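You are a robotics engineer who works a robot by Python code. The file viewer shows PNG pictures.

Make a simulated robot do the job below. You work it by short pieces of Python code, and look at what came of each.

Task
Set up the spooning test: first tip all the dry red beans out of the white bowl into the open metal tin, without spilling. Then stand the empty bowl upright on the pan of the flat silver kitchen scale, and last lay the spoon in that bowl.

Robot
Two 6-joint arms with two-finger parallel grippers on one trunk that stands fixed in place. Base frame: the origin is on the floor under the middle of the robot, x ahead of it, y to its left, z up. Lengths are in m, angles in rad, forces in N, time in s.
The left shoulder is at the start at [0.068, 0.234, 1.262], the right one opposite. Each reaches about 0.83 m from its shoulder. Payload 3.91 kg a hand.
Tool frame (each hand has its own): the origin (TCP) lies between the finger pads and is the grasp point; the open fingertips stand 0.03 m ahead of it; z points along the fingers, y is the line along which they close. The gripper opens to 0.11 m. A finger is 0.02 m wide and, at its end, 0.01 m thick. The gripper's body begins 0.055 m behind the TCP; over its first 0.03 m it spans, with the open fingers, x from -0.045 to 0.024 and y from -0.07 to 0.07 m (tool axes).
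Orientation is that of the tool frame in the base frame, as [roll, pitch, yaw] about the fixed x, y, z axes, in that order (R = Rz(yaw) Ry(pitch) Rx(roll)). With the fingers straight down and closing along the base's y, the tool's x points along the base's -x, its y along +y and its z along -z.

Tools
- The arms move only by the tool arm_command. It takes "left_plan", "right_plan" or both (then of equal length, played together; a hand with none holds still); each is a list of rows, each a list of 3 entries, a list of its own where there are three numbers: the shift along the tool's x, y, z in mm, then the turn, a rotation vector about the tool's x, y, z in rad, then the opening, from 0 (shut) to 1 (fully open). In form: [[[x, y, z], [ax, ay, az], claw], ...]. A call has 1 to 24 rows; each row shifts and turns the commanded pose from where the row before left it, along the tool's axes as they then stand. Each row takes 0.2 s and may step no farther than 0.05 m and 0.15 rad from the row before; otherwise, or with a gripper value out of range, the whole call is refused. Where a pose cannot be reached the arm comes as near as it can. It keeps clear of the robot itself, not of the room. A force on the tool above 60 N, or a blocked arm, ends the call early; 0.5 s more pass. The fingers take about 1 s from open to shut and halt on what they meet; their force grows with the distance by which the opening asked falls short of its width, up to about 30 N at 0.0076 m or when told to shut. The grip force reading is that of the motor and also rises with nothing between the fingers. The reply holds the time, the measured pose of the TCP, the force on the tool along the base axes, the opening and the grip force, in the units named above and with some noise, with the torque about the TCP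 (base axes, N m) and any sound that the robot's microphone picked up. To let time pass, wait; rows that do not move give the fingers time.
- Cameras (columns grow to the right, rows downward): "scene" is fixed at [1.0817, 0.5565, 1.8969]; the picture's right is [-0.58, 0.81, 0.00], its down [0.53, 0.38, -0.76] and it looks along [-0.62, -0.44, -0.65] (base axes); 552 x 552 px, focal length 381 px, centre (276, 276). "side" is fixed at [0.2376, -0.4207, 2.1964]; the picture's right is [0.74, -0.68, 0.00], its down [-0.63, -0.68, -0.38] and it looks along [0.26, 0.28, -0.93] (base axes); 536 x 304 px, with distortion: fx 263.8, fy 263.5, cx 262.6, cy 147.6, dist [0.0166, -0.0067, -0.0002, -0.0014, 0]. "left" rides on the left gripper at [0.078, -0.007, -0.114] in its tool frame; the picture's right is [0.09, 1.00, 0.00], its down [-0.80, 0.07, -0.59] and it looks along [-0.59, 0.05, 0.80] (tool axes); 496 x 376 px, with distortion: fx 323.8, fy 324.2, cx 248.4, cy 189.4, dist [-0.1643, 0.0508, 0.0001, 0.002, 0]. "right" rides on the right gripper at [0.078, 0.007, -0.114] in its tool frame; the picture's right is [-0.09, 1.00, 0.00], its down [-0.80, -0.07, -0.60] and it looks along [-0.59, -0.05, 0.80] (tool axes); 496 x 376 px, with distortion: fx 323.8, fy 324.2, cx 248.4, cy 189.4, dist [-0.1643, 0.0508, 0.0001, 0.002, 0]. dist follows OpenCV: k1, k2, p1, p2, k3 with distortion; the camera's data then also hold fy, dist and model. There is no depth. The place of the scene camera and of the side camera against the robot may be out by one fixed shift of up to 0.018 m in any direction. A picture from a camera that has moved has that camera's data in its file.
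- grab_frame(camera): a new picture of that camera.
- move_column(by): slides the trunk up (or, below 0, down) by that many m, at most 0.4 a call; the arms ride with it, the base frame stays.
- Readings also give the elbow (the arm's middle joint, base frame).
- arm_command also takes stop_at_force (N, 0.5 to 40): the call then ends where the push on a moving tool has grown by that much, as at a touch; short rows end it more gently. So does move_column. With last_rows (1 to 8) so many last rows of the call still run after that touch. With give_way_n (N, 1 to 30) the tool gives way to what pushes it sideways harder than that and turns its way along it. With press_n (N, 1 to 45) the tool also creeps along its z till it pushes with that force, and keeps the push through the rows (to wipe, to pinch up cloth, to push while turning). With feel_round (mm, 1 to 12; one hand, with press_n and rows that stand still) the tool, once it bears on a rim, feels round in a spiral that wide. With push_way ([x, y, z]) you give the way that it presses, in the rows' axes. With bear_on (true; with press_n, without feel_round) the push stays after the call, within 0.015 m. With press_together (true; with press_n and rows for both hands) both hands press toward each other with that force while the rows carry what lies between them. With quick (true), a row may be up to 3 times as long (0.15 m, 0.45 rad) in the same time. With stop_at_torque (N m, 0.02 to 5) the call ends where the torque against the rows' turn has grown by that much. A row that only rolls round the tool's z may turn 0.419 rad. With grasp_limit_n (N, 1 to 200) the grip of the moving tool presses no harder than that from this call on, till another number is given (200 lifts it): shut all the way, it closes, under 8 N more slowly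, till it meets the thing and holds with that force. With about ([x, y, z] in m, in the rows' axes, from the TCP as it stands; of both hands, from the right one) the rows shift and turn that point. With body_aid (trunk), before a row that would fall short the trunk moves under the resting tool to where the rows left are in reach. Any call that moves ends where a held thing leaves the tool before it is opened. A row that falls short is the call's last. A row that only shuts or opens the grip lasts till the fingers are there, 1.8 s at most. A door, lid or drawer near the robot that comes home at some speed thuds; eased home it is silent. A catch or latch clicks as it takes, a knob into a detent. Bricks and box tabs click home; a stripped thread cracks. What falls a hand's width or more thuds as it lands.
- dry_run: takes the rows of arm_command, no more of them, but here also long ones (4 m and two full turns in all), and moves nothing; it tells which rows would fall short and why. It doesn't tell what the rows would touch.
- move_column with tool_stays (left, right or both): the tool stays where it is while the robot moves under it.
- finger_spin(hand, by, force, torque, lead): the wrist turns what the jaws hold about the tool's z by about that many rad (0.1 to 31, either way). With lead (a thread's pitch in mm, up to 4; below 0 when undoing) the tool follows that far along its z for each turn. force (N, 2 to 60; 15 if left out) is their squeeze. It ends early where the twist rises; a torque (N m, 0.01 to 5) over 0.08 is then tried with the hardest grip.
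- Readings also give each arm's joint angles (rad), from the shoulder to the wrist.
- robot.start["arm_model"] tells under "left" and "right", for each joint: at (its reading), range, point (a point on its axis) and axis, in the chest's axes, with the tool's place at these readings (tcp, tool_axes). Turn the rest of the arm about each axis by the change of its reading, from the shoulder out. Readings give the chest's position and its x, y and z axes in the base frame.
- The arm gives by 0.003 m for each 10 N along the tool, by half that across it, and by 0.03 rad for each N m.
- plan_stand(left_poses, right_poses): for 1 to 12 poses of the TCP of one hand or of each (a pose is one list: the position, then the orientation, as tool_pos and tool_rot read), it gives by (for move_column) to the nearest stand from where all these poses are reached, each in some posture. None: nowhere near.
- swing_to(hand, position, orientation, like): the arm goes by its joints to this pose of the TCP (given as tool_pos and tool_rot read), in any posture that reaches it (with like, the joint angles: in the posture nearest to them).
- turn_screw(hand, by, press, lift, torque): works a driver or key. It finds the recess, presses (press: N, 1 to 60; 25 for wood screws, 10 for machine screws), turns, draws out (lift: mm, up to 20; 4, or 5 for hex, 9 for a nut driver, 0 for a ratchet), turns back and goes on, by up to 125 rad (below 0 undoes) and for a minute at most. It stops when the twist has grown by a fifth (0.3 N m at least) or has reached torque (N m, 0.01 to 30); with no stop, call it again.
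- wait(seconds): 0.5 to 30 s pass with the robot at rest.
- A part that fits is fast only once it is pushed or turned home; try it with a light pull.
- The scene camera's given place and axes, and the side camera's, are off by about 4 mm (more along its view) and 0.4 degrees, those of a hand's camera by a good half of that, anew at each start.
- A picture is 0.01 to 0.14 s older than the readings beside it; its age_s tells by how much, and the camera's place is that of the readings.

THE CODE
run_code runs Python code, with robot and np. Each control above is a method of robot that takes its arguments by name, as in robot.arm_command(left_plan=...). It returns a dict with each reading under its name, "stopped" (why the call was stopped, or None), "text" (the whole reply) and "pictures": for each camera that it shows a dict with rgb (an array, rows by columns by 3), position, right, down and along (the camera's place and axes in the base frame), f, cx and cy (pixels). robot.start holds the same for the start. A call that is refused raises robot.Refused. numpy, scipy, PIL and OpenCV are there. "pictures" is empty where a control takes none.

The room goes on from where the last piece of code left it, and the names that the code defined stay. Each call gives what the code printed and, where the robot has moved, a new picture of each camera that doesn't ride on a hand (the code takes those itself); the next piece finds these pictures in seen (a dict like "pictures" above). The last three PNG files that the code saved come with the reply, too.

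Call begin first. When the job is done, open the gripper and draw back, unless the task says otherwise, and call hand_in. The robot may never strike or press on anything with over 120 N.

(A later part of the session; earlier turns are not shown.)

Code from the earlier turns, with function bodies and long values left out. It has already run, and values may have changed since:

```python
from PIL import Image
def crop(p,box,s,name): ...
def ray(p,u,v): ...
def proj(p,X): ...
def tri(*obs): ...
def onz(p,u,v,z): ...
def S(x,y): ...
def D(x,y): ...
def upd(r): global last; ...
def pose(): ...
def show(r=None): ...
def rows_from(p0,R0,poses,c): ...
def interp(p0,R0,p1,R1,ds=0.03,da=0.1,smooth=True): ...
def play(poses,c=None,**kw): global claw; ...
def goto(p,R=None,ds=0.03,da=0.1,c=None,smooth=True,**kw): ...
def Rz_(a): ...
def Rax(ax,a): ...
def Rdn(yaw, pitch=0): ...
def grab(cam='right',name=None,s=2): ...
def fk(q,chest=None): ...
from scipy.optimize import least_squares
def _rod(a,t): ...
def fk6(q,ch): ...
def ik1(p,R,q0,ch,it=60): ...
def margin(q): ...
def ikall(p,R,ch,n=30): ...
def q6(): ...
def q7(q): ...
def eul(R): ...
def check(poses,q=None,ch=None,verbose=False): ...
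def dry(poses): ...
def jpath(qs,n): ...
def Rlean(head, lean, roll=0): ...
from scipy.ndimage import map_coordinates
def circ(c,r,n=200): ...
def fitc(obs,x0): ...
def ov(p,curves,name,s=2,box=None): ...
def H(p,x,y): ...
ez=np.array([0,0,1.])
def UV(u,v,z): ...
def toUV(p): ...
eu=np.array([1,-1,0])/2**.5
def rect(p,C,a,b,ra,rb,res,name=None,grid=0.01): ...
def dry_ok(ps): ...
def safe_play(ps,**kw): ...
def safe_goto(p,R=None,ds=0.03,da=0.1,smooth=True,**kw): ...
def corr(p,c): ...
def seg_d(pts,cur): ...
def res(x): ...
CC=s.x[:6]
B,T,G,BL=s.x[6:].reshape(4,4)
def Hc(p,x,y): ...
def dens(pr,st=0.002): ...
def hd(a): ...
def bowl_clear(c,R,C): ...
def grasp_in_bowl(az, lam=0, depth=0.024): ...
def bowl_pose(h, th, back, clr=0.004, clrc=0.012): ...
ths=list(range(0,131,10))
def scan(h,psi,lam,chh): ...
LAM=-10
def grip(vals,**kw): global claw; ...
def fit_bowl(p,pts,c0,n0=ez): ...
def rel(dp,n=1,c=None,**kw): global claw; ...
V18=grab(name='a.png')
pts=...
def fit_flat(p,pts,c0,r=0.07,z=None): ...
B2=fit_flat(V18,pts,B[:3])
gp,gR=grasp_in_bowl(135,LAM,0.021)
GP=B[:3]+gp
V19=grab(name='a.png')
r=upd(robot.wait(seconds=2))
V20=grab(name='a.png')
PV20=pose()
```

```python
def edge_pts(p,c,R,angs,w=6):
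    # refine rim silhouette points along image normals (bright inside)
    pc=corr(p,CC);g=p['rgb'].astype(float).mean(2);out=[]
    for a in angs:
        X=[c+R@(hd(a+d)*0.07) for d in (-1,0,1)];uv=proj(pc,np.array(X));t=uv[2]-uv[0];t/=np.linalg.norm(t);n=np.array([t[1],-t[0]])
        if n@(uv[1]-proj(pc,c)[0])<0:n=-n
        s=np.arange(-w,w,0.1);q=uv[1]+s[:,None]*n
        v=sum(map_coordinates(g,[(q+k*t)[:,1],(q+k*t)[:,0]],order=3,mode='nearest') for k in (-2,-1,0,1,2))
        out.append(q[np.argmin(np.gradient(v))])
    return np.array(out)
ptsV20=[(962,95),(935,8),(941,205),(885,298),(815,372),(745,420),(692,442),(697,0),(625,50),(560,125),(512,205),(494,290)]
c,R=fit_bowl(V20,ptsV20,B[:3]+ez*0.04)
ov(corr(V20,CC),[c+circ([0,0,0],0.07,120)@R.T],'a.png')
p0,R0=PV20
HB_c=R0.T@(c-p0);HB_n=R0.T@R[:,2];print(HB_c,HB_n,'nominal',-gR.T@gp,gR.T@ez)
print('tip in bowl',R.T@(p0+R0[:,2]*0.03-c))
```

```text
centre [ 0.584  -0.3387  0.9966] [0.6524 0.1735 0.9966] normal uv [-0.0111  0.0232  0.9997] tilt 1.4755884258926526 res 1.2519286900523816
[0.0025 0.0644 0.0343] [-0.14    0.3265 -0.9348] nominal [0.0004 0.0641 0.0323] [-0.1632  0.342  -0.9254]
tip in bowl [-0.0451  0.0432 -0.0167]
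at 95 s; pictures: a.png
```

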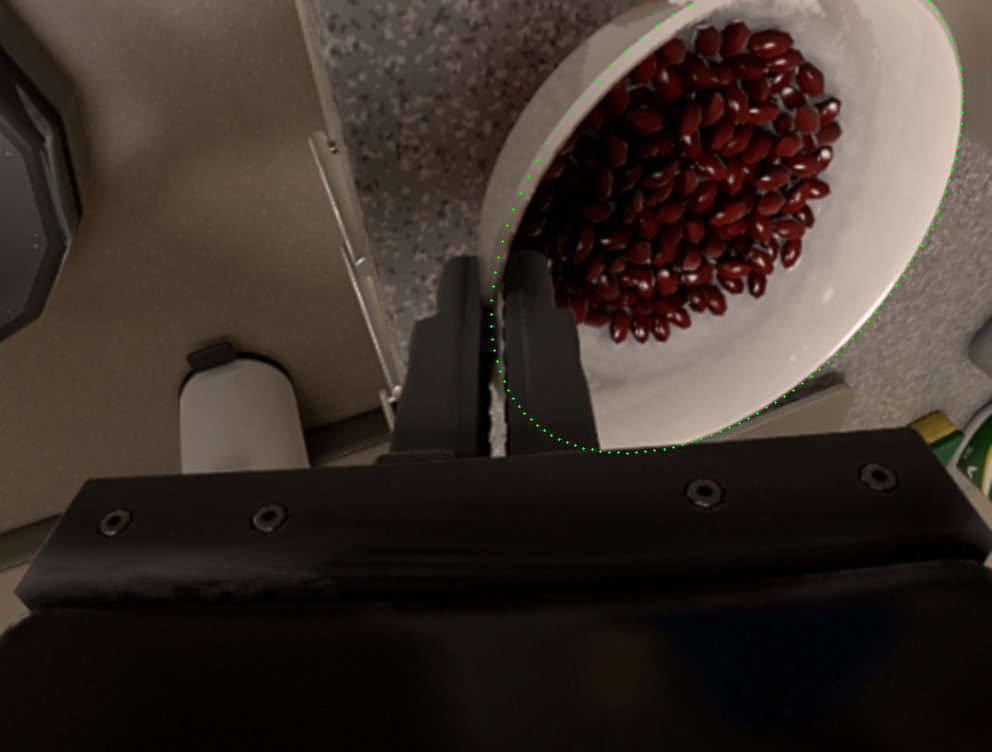

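```python
HB_c=np.array([0.0018,0.0643,0.0337]);HB_n=np.array([-0.148,0.331,-0.932]);HB_n/=np.linalg.norm(HB_n)
PSI=105;HH=-120
def HB_R(psi=None):
    psi=PSI if psi is None else psi
    g=np.array([0,0,0.02])-HB_c;g-=HB_n*(g@HB_n);g/=np.linalg.norm(g)
    x=Rax(HB_n,psi)@g
    return np.stack([x,np.cross(HB_n,x),HB_n],1)
def tool_from_bowl(c,R):
    Rt=R@HB_R().T;return c-Rt@HB_c,Rt
def bowl_now():
    p,Rt=pose();return p+Rt@HB_c,Rt@HB_R()
c,R=bowl_now();print(c,R)
BPS={HH:[bowl_pose(HH,th,0.004,0.004,0.010) for th in ths]}
for chh in [1.438,1.36,1.32,1.29,1.26]:
    q=np.array([0.76,0.39,1.1,0.2,-1.5,2.3]);o=[]
    for cb,Rb in BPS[HH]:
        q2,ok=ik1(*tool_from_bowl(cb,Rb),q,chh)
        if ok:q=q2
        o.append(margin(q2) if ok else -1)
    print(chh,np.round(o,2))
print([round(((cb+Rb@[0.069,0,0])[2]-T[2])*1000) for cb,Rb in BPS[HH]])
def bowl_goto(c1,R1,ds=0.015,da=0.04,**kw):
    c0,Rb0=bowl_now()
    return safe_play([tool_from_bowl(a,b) for a,b in interp(c0,Rb0,np.array(c1),R1,ds,da)],**kw)
bowl_goto(c+ez*0.005,Rz_(HH)@Rax([0,1,0],25))
r=upd(robot.wait(seconds=1));print(r['right_mean force'],r['right_wrist_torque']);show()
def look(name='a.png'):
    V=grab();c,R=bowl_now()
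    ov(corr(V,CC),[c+circ([0,0,0],0.07,90)@R.T,(c+R@[0.07,0,0])[None]+np.linspace(0,0.006,8)[:,None]*R[:,0],circ(T[:3],T[3],50)],name);return V
V21=look()
```

```text
[ 0.5834 -0.3388  0.9971] [[-0.509   0.8608  0.006 ]
 [-0.8606 -0.509   0.015 ]
 [ 0.016   0.0025  0.9999]]
1.438 [ 0.54  0.5   0.49  0.55  0.56  0.61  0.74  0.9   0.83  0.63  0.26 -1.
 -1.   -1.  ]
1.36 [ 0.31  0.29  0.3   0.38  0.46  0.48  0.55  0.66  0.83  0.93  0.67  0.46
  0.22 -1.  ]
1.32 [0.21 0.2  0.22 0.29 0.41 0.42 0.47 0.56 0.71 0.92 0.69 0.46 0.28 0.17]
1.29 [0.15 0.14 0.16 0.24 0.36 0.38 0.42 0.49 0.63 0.83 0.7  0.46 0.27 0.12]
1.26 [0.09 0.08 0.1  0.18 0.3  0.35 0.37 0.43 0.56 0.74 0.72 0.47 0.26 0.1 ]
[70, 70, 70, 57, 43, 26, 8, 1, -5, -12, -12, -11, -10, -8]
stop None t 98.3 pos [ 0.5325 -0.2904  1.0213] rot [ 2.932 -0.262  0.732] F [ 0.   0.2 -2.4] T [ 0.13  0.19 -0.01] w 0.0037 g 30.6 q [ 0.248  0.248  0.     1.71   0.248 -1.606  2.534] elb [ 0.1868 -0.3173  1.1116] chest 1.4377
[0.01, -0.28, -3.02] [0.09, 0.15, 0.01]
stop None t 99.5 pos [ 0.532  -0.2902  1.0208] rot [ 2.932 -0.262  0.732] F [ 0.4  0.9 -2.4] T [0.09 0.15 0.01] w 0.0037 g 29.9 q [ 0.246  0.248  0.     1.712  0.248 -1.606  2.534] elb [ 0.1868 -0.3173  1.1116] chest 1.4376
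at 99 s; pictures: scene, side, a.png
```

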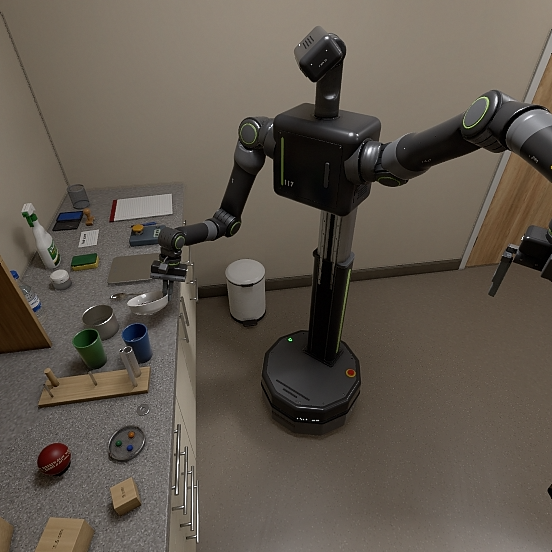

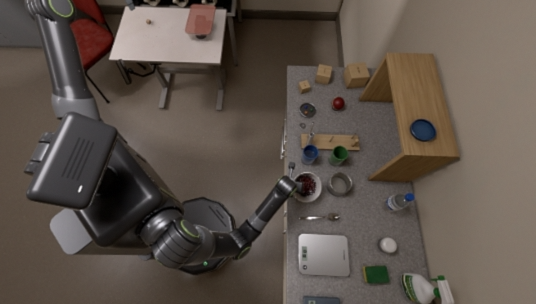

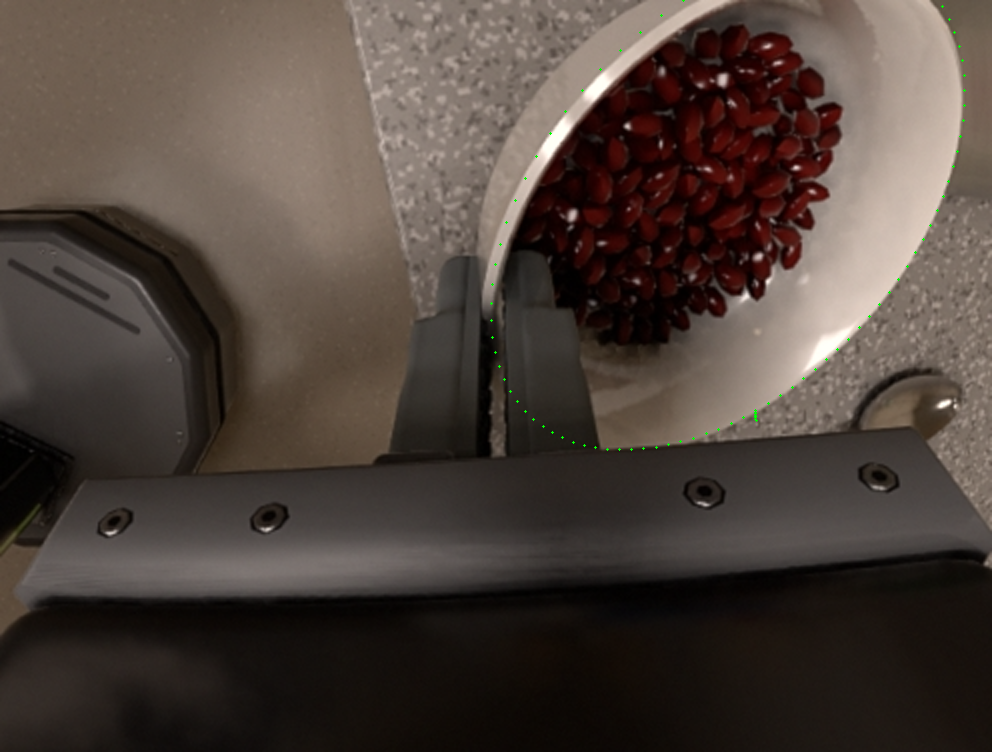

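```python
def clear_report(bps):
    return [round(min(bowl_clear(c,R,X) for c,R in bps)*1000,1) for X in (T,G,BL)]
c,R=bowl_now();R25=Rz_(HH)@Rax([0,1,0],25)
c25,_=bowl_pose(HH,25,0.004,0.004,0.010);c25=c25+ez*0.015;print(c25,toUV(c25))
cA=c+ez*0.08+eu*0.01
cB=UV(0.78,0.21,c25[2])
for tgt in (cA,cB,c25):
    c,R=bowl_now();cl=clear_report(interp(c,R,tgt,R25,0.01));print(cl)
    assert min(cl)>12
    bowl_goto(tgt,R25,ds=0.015)
V22=look()
```

```text
[ 0.7547 -0.3717  1.0953] [0.7964 0.2708 1.0953]
[np.float64(47.2), np.float64(123.4), np.float64(63.2)]
stop None t 101.7 pos [ 0.5388 -0.298   1.1009] rot [ 2.933 -0.267  0.732] F [-0.1  0.  -3.7] T [0.07 0.16 0.01] w 0.0037 g 30.3 q [ 0.347  0.342  0.     1.843  0.361 -1.82   2.621] elb [ 0.2212 -0.3468  1.1368] chest 1.4379
[np.float64(47.4), np.float64(60.3), np.float64(74.4)]
stop None t 104.5 pos [ 0.6492 -0.3549  1.1136] rot [ 2.933 -0.267  0.732] F [-0.5 -0.6 -2.1] T [0.12 0.16 0.01] w 0.0037 g 29.9 q [ 0.623  0.45   0.     1.347  0.45  -1.63   2.498] elb [ 0.3042 -0.3669  1.1992] chest 1.4373
[np.float64(49.8), np.float64(23.6), np.float64(64.7)]
stop None t 106.9 pos [ 0.7027 -0.3282  1.1154] rot [ 2.931 -0.269  0.732] F [-0.4  1.1 -3.9] T [0.11 0.14 0.  ] w 0.0037 g 30.1 q [ 0.778  0.368  0.     1.096  0.363 -1.534  2.464] elb [ 0.3482 -0.3312  1.2274] chest 1.4373
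at 107 s; pictures: scene, side, a.png
```

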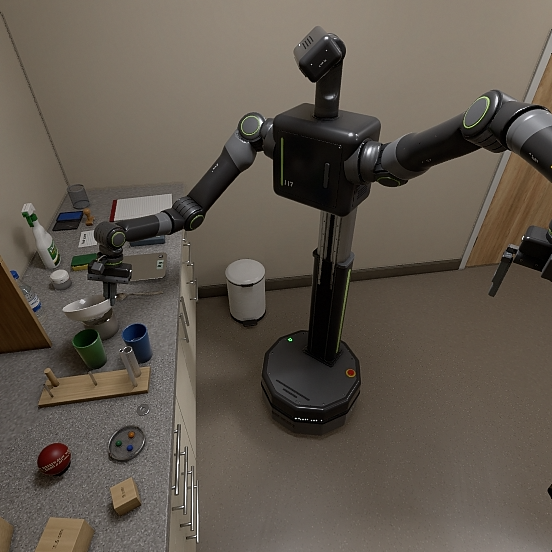

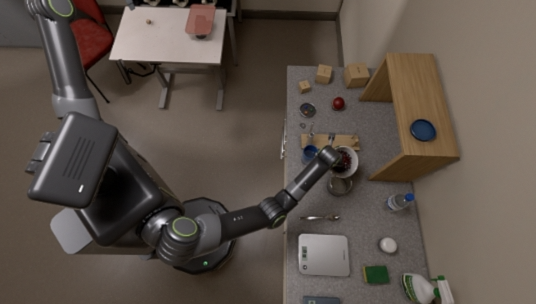

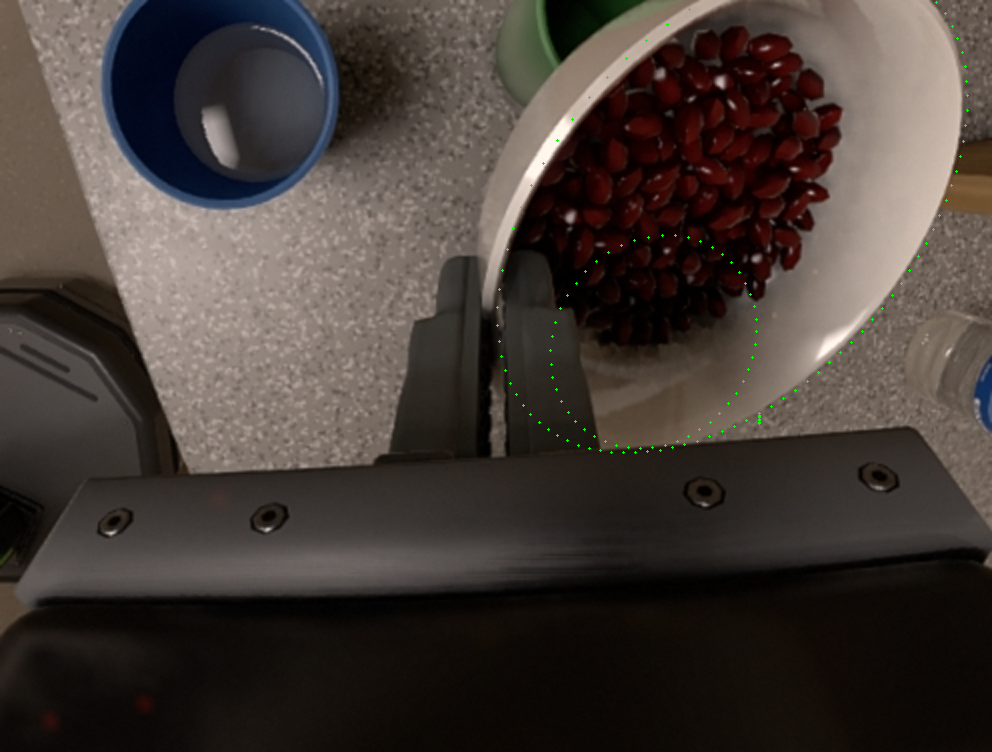

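```python
pb=pose()
r=upd(robot.move_column(by=-0.06,tool_stays='right'));show()
r=upd(robot.move_column(by=-0.065,tool_stays='right'));show()
print(pose()[0]-pb[0])
TH=np.arange(24,132.1,2.0)
def back_of(th): return float(np.interp(th,[24,50,65,90,130],[0.0,0.0,0.005,0.006,0.002]))
raw=[bowl_pose(HH,th,back_of(th),0.004,0.009) for th in TH]
lipz=np.array([(c+R@[0.069,0,0])[2] for c,R in raw]);print(np.round((lipz-T[2])*1000))
from scipy.interpolate import PchipInterpolator
lz=PchipInterpolator(TH,lipz)
def pour_pose(th,dz=0):
    R=Rz_(HH)@Rax([0,1,0],th);lip=T[:3]-hd(HH)*back_of(th);lip[2]=lz(th)+dz
    return lip-R@np.array([0.069,0,0]),R
ps=[tool_from_bowl(*pour_pose(th)) for th in np.linspace(26,125,24)]
print(check(ps),dry(ps)['text'])
```

```text
stop None t 108.5 pos [ 0.7027 -0.3266  1.1161] rot [ 2.932 -0.273  0.731] F [-0.6  0.3 -2.3] T [0.13 0.14 0.01] w 0.0037 g 30.1 q [ 0.843  0.405  0.     1.178  0.394 -1.679  2.496] elb [ 0.3653 -0.3382  1.1869] chest 1.377
stop None t 110.2 pos [ 0.7023 -0.3269  1.1156] rot [ 2.932 -0.273  0.731] F [-0.6 -0.3 -3.1] T [ 0.07  0.16 -0.05] w 0.0037 g 29.9 q [ 0.925  0.443  0.     1.222  0.429 -1.805  2.522] elb [ 0.3794 -0.3462  1.1551] chest 1.3161
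[-0.0004  0.0013  0.0002]
[ 63.  60.  57.  54.  51.  48.  45.  41.  38.  35.  31.  27.  24.  20.
  16.  13.  10.   9.   8.   7.   6.   4.   3.   2.   1.  -0.  -2.  -3.
  -4.  -6.  -7.  -8. -10. -11. -12. -12. -12. -12. -12. -12. -12. -12.
 -12. -11. -11. -11. -11. -10. -10. -10.  -9.  -9.  -9.  -8.  -8.]
(0.20713684455493553, array([ 0.5131,  0.6531,  0.5532,  2.6552, -1.3747,  1.5537])) every row is in reach
at 110 s; pictures: scene, side
```

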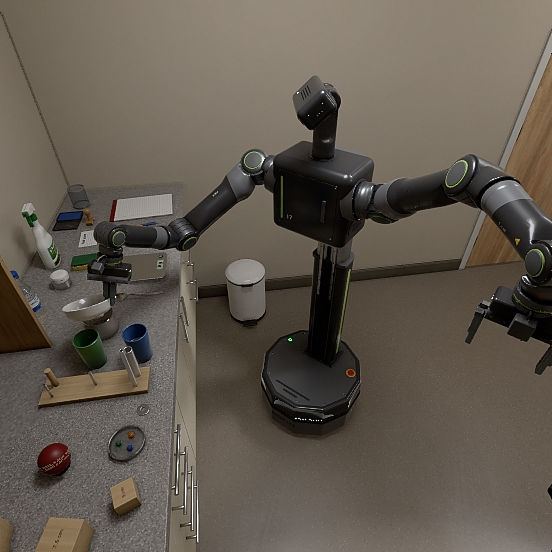

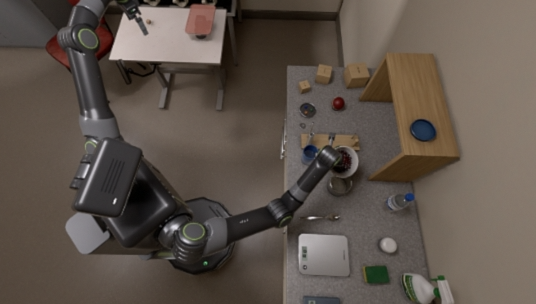

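```python
th_now=25
def pour_to(th,rate=1.0,dz=0.0,**kw):
    global th_now
    n=max(2,int(np.ceil(abs(th-th_now)/rate)))
    c0,R0_=bowl_now();off=c0-pour_pose(th_now,dz)[0]
    ps=[]
    for i in range(1,n+1):
        c,R=pour_pose(th_now+(th-th_now)*i/n,dz);ps.append(tool_from_bowl(c+off*max(0,1-i/min(n,10)),R))
    r=safe_play(ps,**kw);th_now=th
    if 'sound' in r['text']: print([l for l in r['text'].split('\n') if 'sound' in l])
    c,R=bowl_now();lip=c+R@[0.069,0,0];d=lip-T[:3]
    print('tilt',round(np.degrees(np.arccos(R[2,2])),1),'lip fwd/lat/up mm',np.round([d@hd(HH)*1e3,d@hd(HH+90)*1e3,d[2]*1e3],1),'clear',clear_report([(c,R)]))
def views():
    a=grab('scene');b=grab('side')
    ia=Image.fromarray(a['rgb']).crop((45,250,165,380)).resize((600,650),Image.LANCZOS)
    ib=Image.fromarray(b['rgb']).crop((290,135,390,243)).resize((600,650),Image.LANCZOS)
    im=Image.new('RGB',(1200,650));im.paste(ia,(0,0));im.paste(ib,(600,0));im.save('c.png')
pour_to(38,1.0);look('a.png')
pour_to(46,0.8);look('b.png');views()
```

```text
stop None t 113.7 pos [ 0.6948 -0.3372  1.0932] rot [ 3.014 -0.474  0.698] F [-0.2  0.6 -3.3] T [0.12 0.17 0.03] w 0.0037 g 29.8 q [ 0.803  0.527  0.     1.286  0.681 -1.634  2.583] elb [ 0.3457 -0.3824  1.1305] chest 1.3161
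tilt 37.6 lip fwd/lat/up mm [-0.8 -0.9 42.5] clear [np.float64(23.4), np.float64(8.9), np.float64(60.0)]
stop None t 116.1 pos [ 0.6897 -0.3475  1.0844] rot [ 3.07  -0.622  0.676] F [-0.1 -0.6 -3.2] T [ 0.04  0.19 -0.02] w 0.0037 g 30.3 q [ 0.724  0.59   0.     1.311  0.862 -1.494  2.585] elb [ 0.3256 -0.4083  1.1227] chest 1.3137
tilt 46.5 lip fwd/lat/up mm [-0.4  0.7 24.8] clear [np.float64(12.2), np.float64(7.6), np.float64(63.0)]
at 116 s; pictures: scene, side, a.png, b.png, c.png
```

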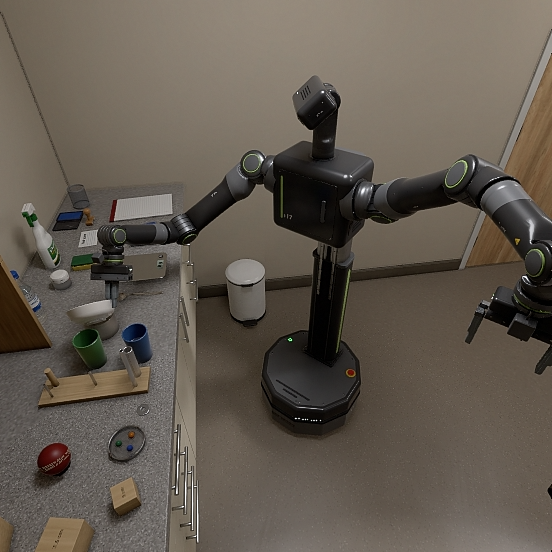

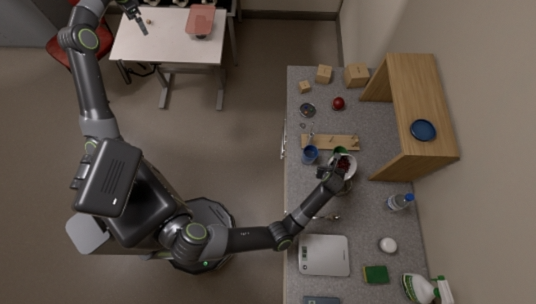

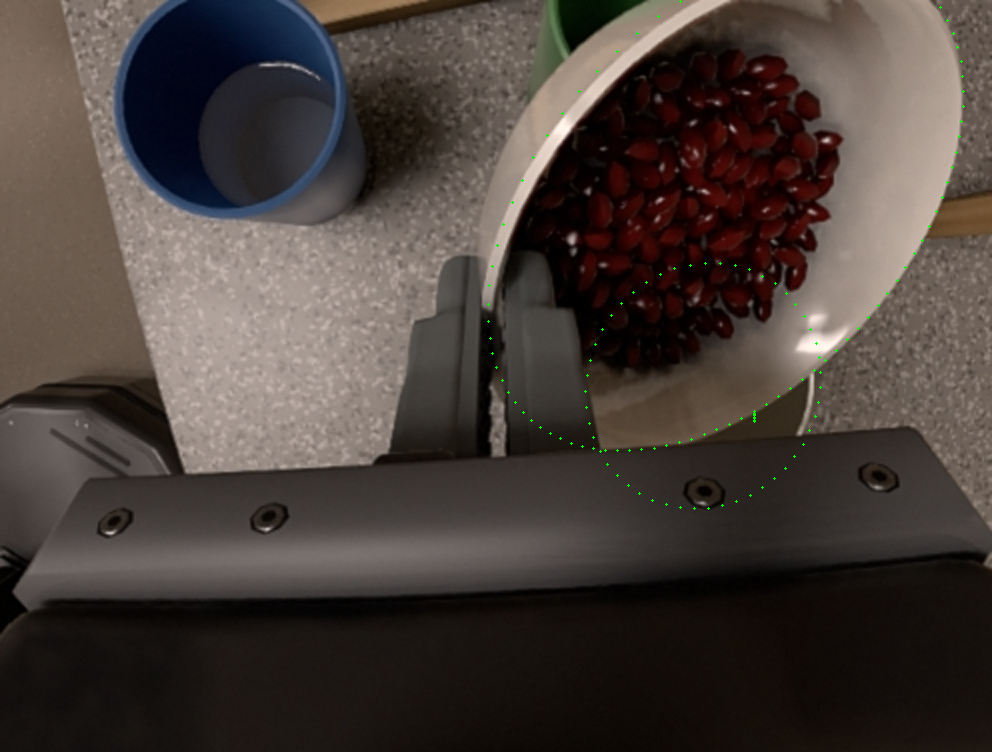

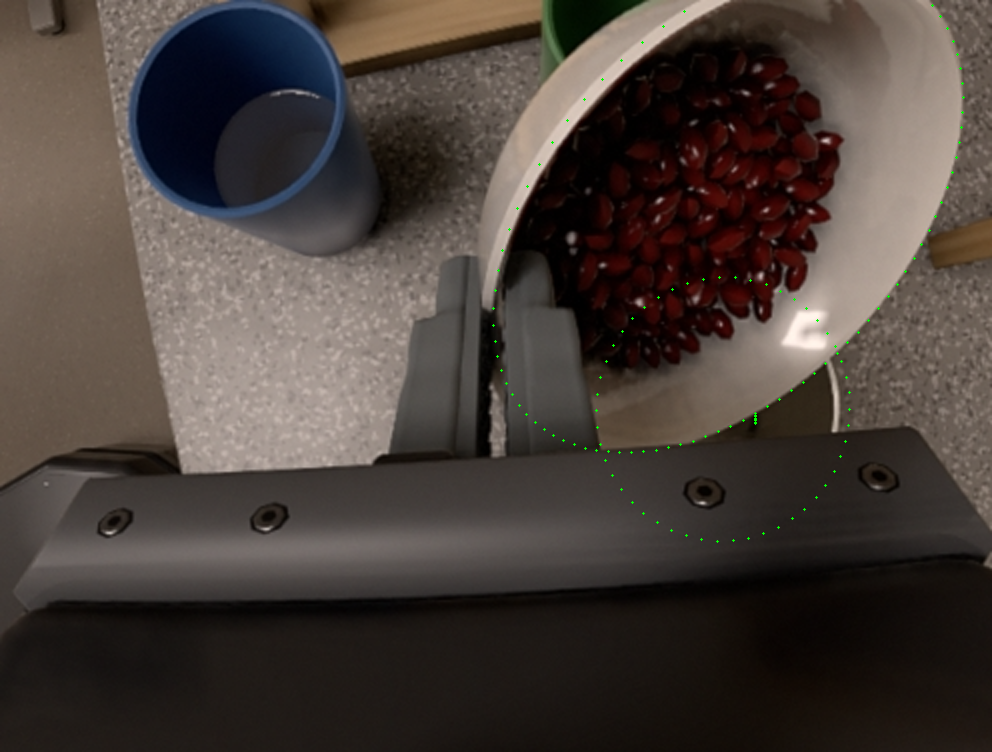

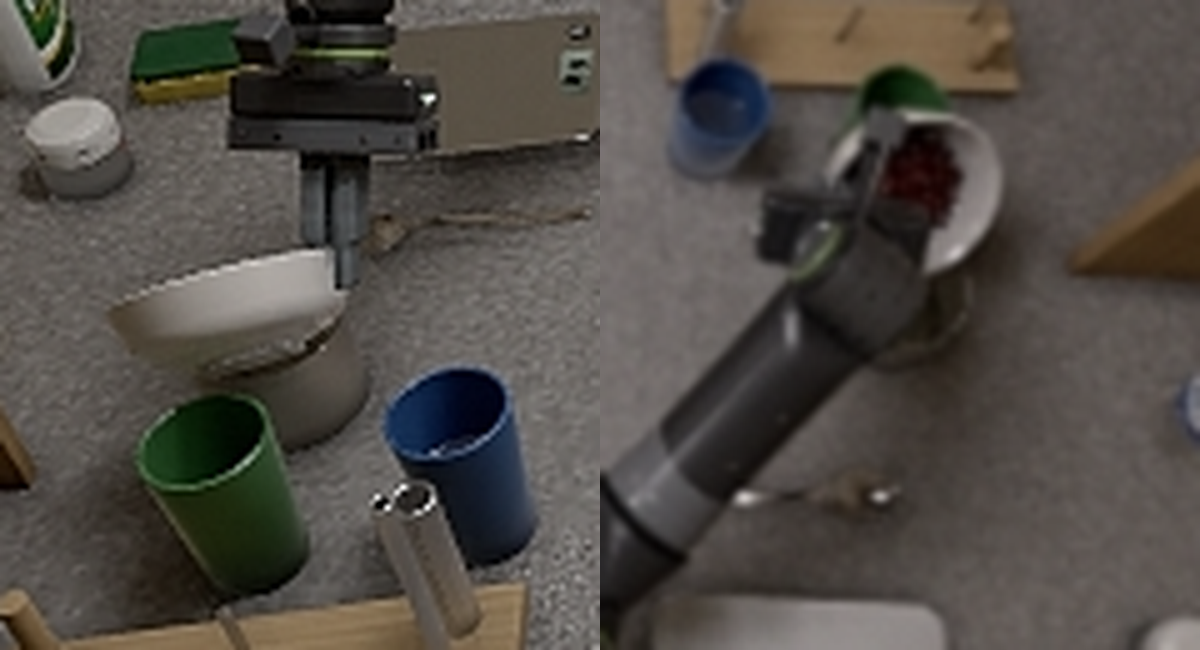

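```python
pour_to(54,0.7);look('a.png')
pour_to(60,0.5);look('b.png');views()
```

```text
stop None t 118.9 pos [ 0.6841 -0.3557  1.0792] rot [ 3.137 -0.741  0.626] F [-0.3  0.7 -3.7] T [ 0.05  0.18 -0.01] w 0.0037 g 30.2 q [ 0.66   0.635  0.     1.318  1.011 -1.374  2.578] elb [ 0.3048 -0.4222  1.1143] chest 1.3137
tilt 53.9 lip fwd/lat/up mm [ 0.1 -0.6 13. ] clear [np.float64(6.1), np.float64(10.6), np.float64(67.0)]
stop None t 121.6 pos [ 0.6835 -0.361   1.0809] rot [-3.074 -0.837  0.579] F [ 0.3 -0.2 -3.7] T [ 0.04  0.19 -0.02] w 0.0037 g 29.9 q [ 0.623  0.668  0.     1.306  1.143 -1.288  2.55 ] elb [ 0.2954 -0.4327  1.1132] chest 1.3137
tilt 60.1 lip fwd/lat/up mm [-4.1  1.4 10. ] clear [np.float64(5.8), np.float64(13.1), np.float64(70.8)]
at 122 s; pictures: scene, side, a.png, b.png, c.png
```

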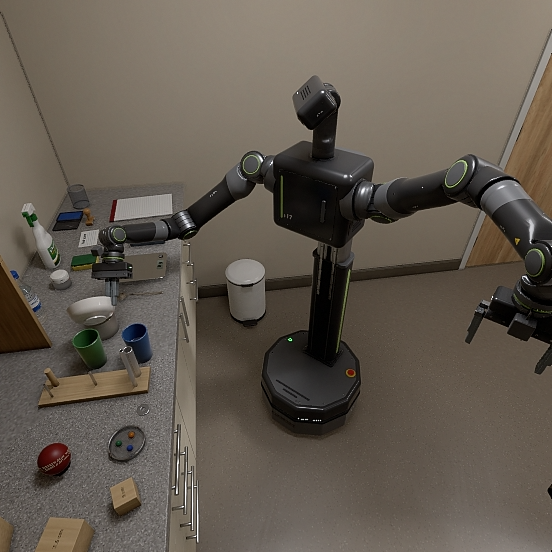

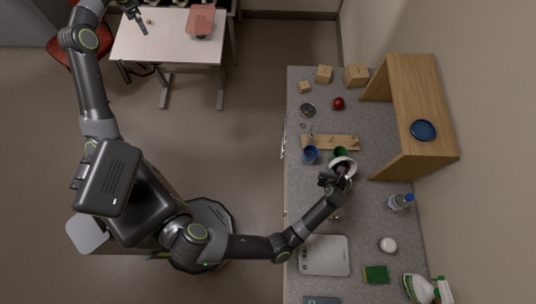

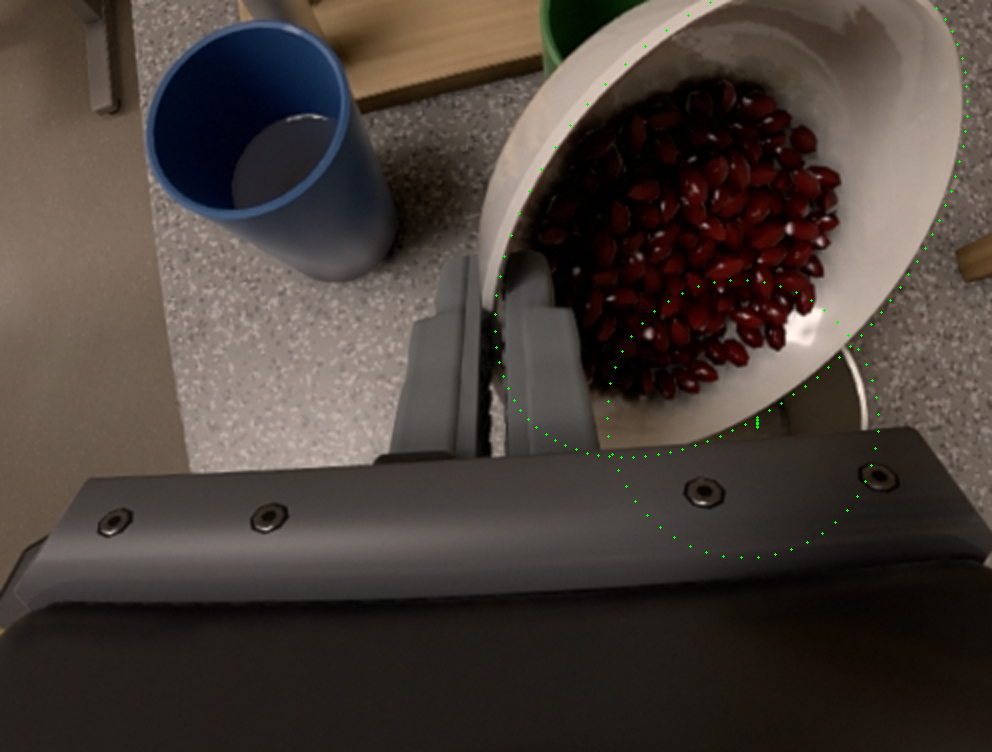

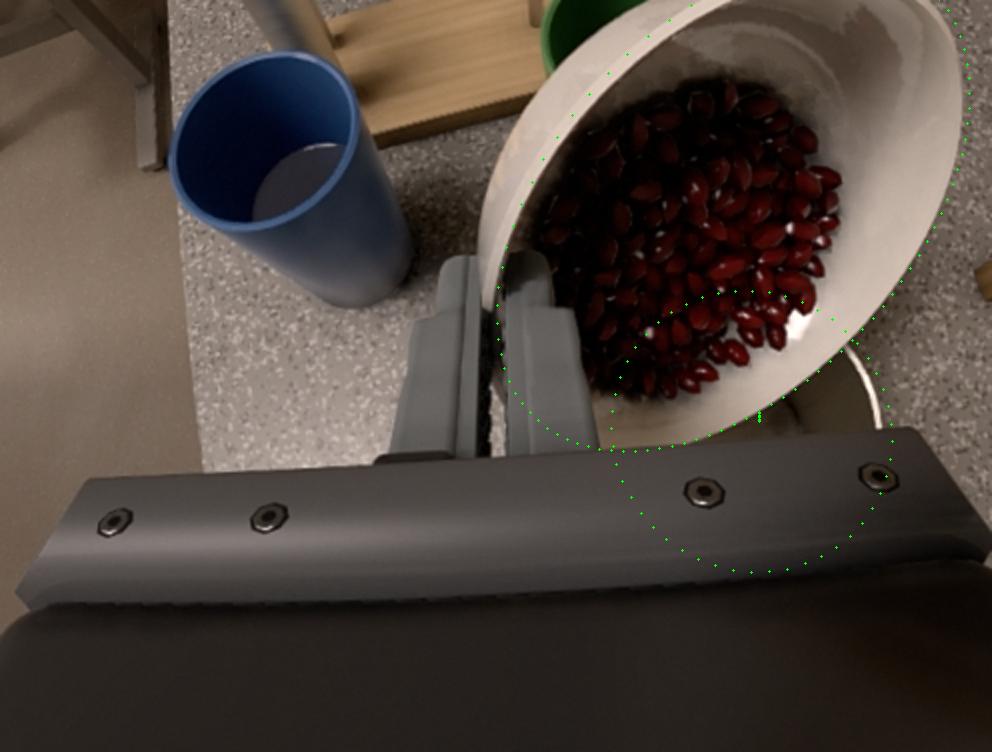

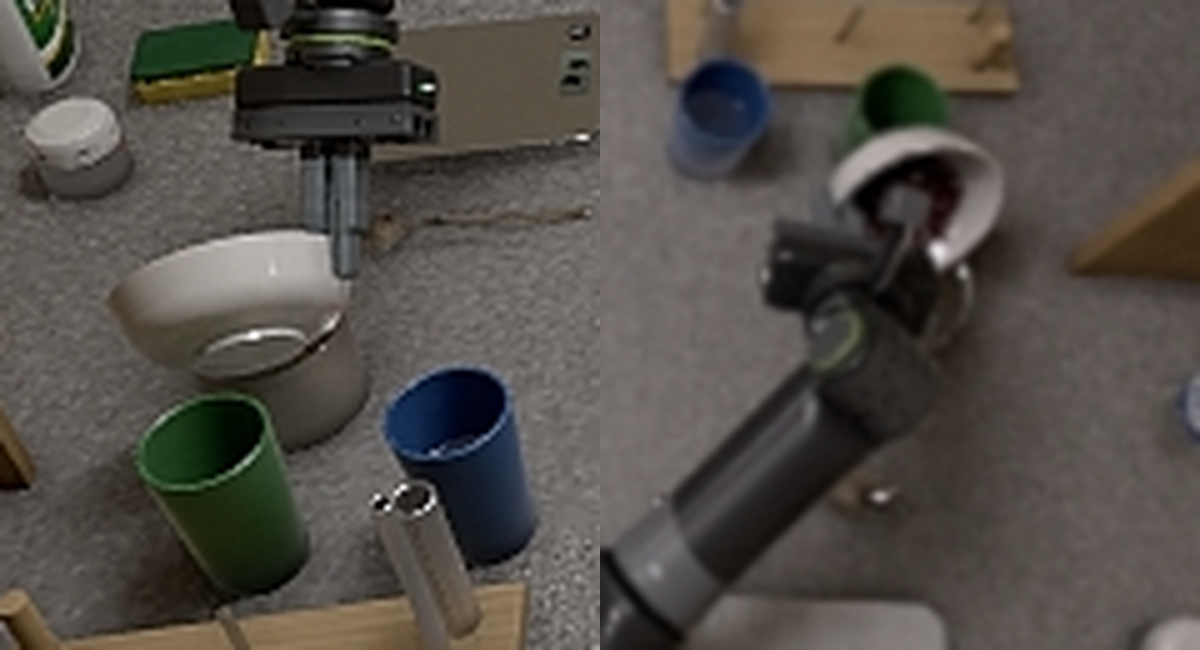

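```python
T[:3]=T[:3]-hd(HH+90)*0.0012-ez*0.0015
raw=[bowl_pose(HH,th,back_of(th),0.004,0.009) for th in TH]
lipz=np.array([(c+R@[0.069,0,0])[2] for c,R in raw]);lz=PchipInterpolator(TH,lipz)
pour_to(66,0.4);look('a.png')
pour_to(72,0.4);look('b.png');views()
```

```text
stop None t 124.9 pos [ 0.6771 -0.3655  1.0741] rot [-3.007 -0.921  0.526] F [ 0.4  0.8 -3. ] T [0.04 0.2  0.01] w 0.0037 g 30.0 q [ 0.571  0.693  0.     1.307  1.26  -1.199  2.508] elb [ 0.2791 -0.446   1.1089] chest 1.3137
tilt 65.5 lip fwd/lat/up mm [-5.  -0.6  1.8] clear [np.float64(1.6), np.float64(14.9), np.float64(71.8)]
stop None t 128.0 pos [ 0.6724 -0.374   1.0763] rot [-2.901 -1.019  0.439] F [-0.2 -0.2 -2.8] T [ 0.08  0.22 -0.01] w 0.0037 g 30.0 q [ 0.529  0.721  0.     1.286  1.419 -1.115  2.44 ] elb [ 0.2611 -0.4512  1.1041] chest 1.3137
tilt 72.1 lip fwd/lat/up mm [-5.4 -0.2  1.5] clear [np.float64(4.6), np.float64(22.3), np.float64(78.9)]
at 128 s; pictures: scene, side, a.png, b.png, c.png
```

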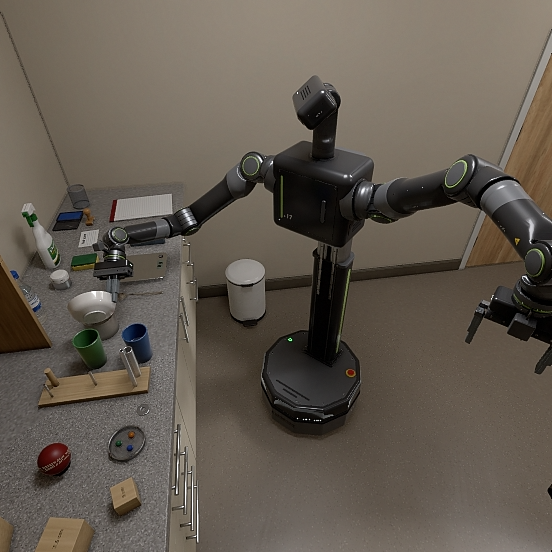

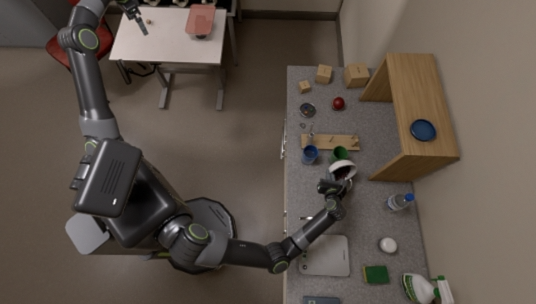

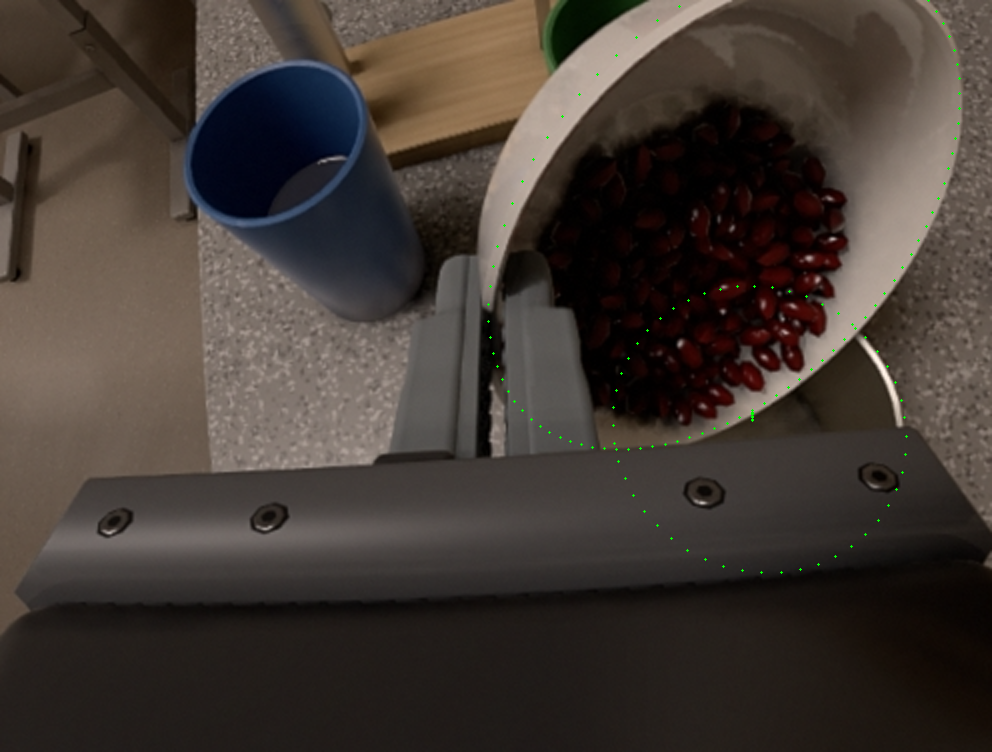

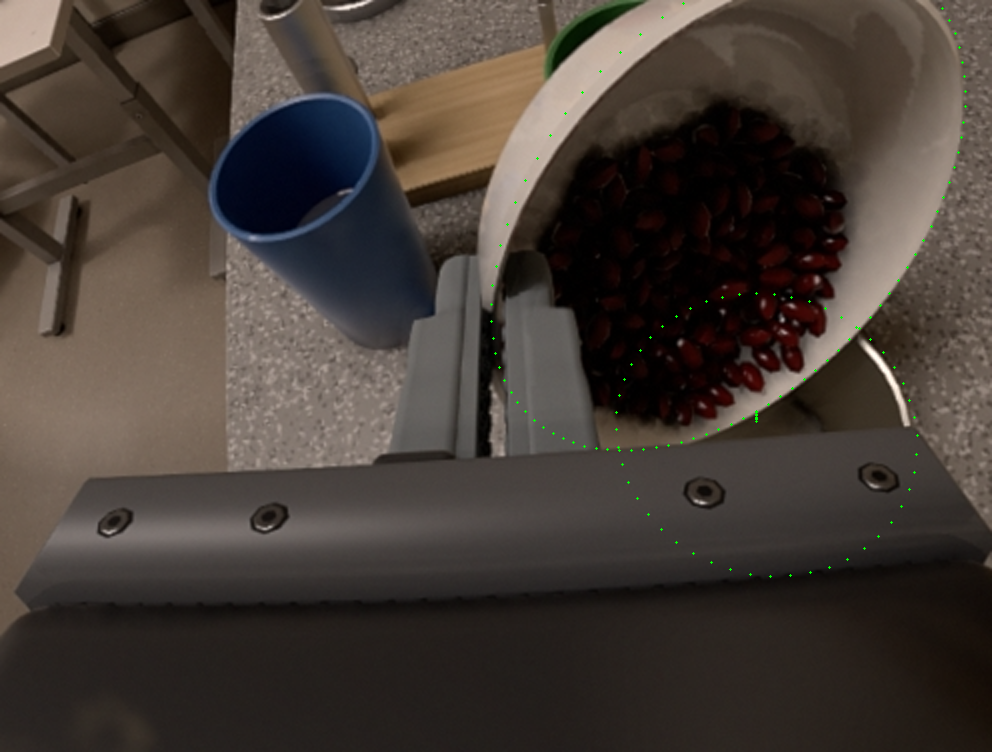

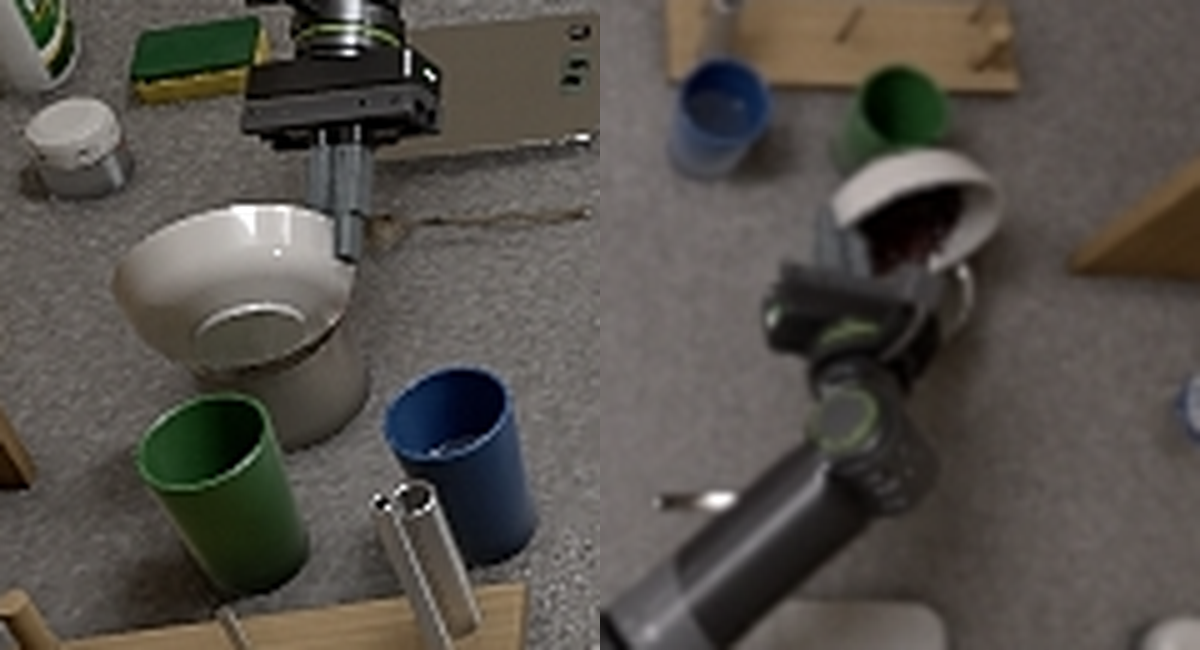

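```python
pour_to(77,0.3);look('a.png')
pour_to(82,0.3);look('b.png');views()
r=upd(robot.wait(seconds=2));print(r['right_mean force'],r['right_wrist_torque'])
```

```text
stop None t 131.5 pos [ 0.6694 -0.3812  1.0744] rot [-2.795 -1.082  0.349] F [ 1.  -0.7 -3.1] T [0.   0.21 0.  ] w 0.0037 g 29.9 q [ 0.503  0.735  0.     1.255  1.541 -1.065  2.367] elb [ 0.2537 -0.456   1.103 ] chest 1.3137
tilt 76.8 lip fwd/lat/up mm [-5.2  0.5 -1.8] clear [np.float64(4.4), np.float64(26.7), np.float64(84.1)]
stop None t 135.2 pos [ 0.6648 -0.3859  1.07  ] rot [-2.64  -1.158  0.209] F [-0.5  0.3 -3.7] T [-0.01  0.2   0.05] w 0.0037 g 30.1 q [ 0.469  0.74   0.     1.218  1.693 -1.014  2.262] elb [ 0.2469 -0.4622  1.1016] chest 1.3137
tilt 82.6 lip fwd/lat/up mm [-8.1 -0.8 -6.5] clear [np.float64(2.2), np.float64(29.4), np.float64(86.4)]
[-0.15, -0.14, -2.8] [0.04, 0.24, 0.03]
at 137 s; pictures: scene, side, a.png, b.png, c.png
```

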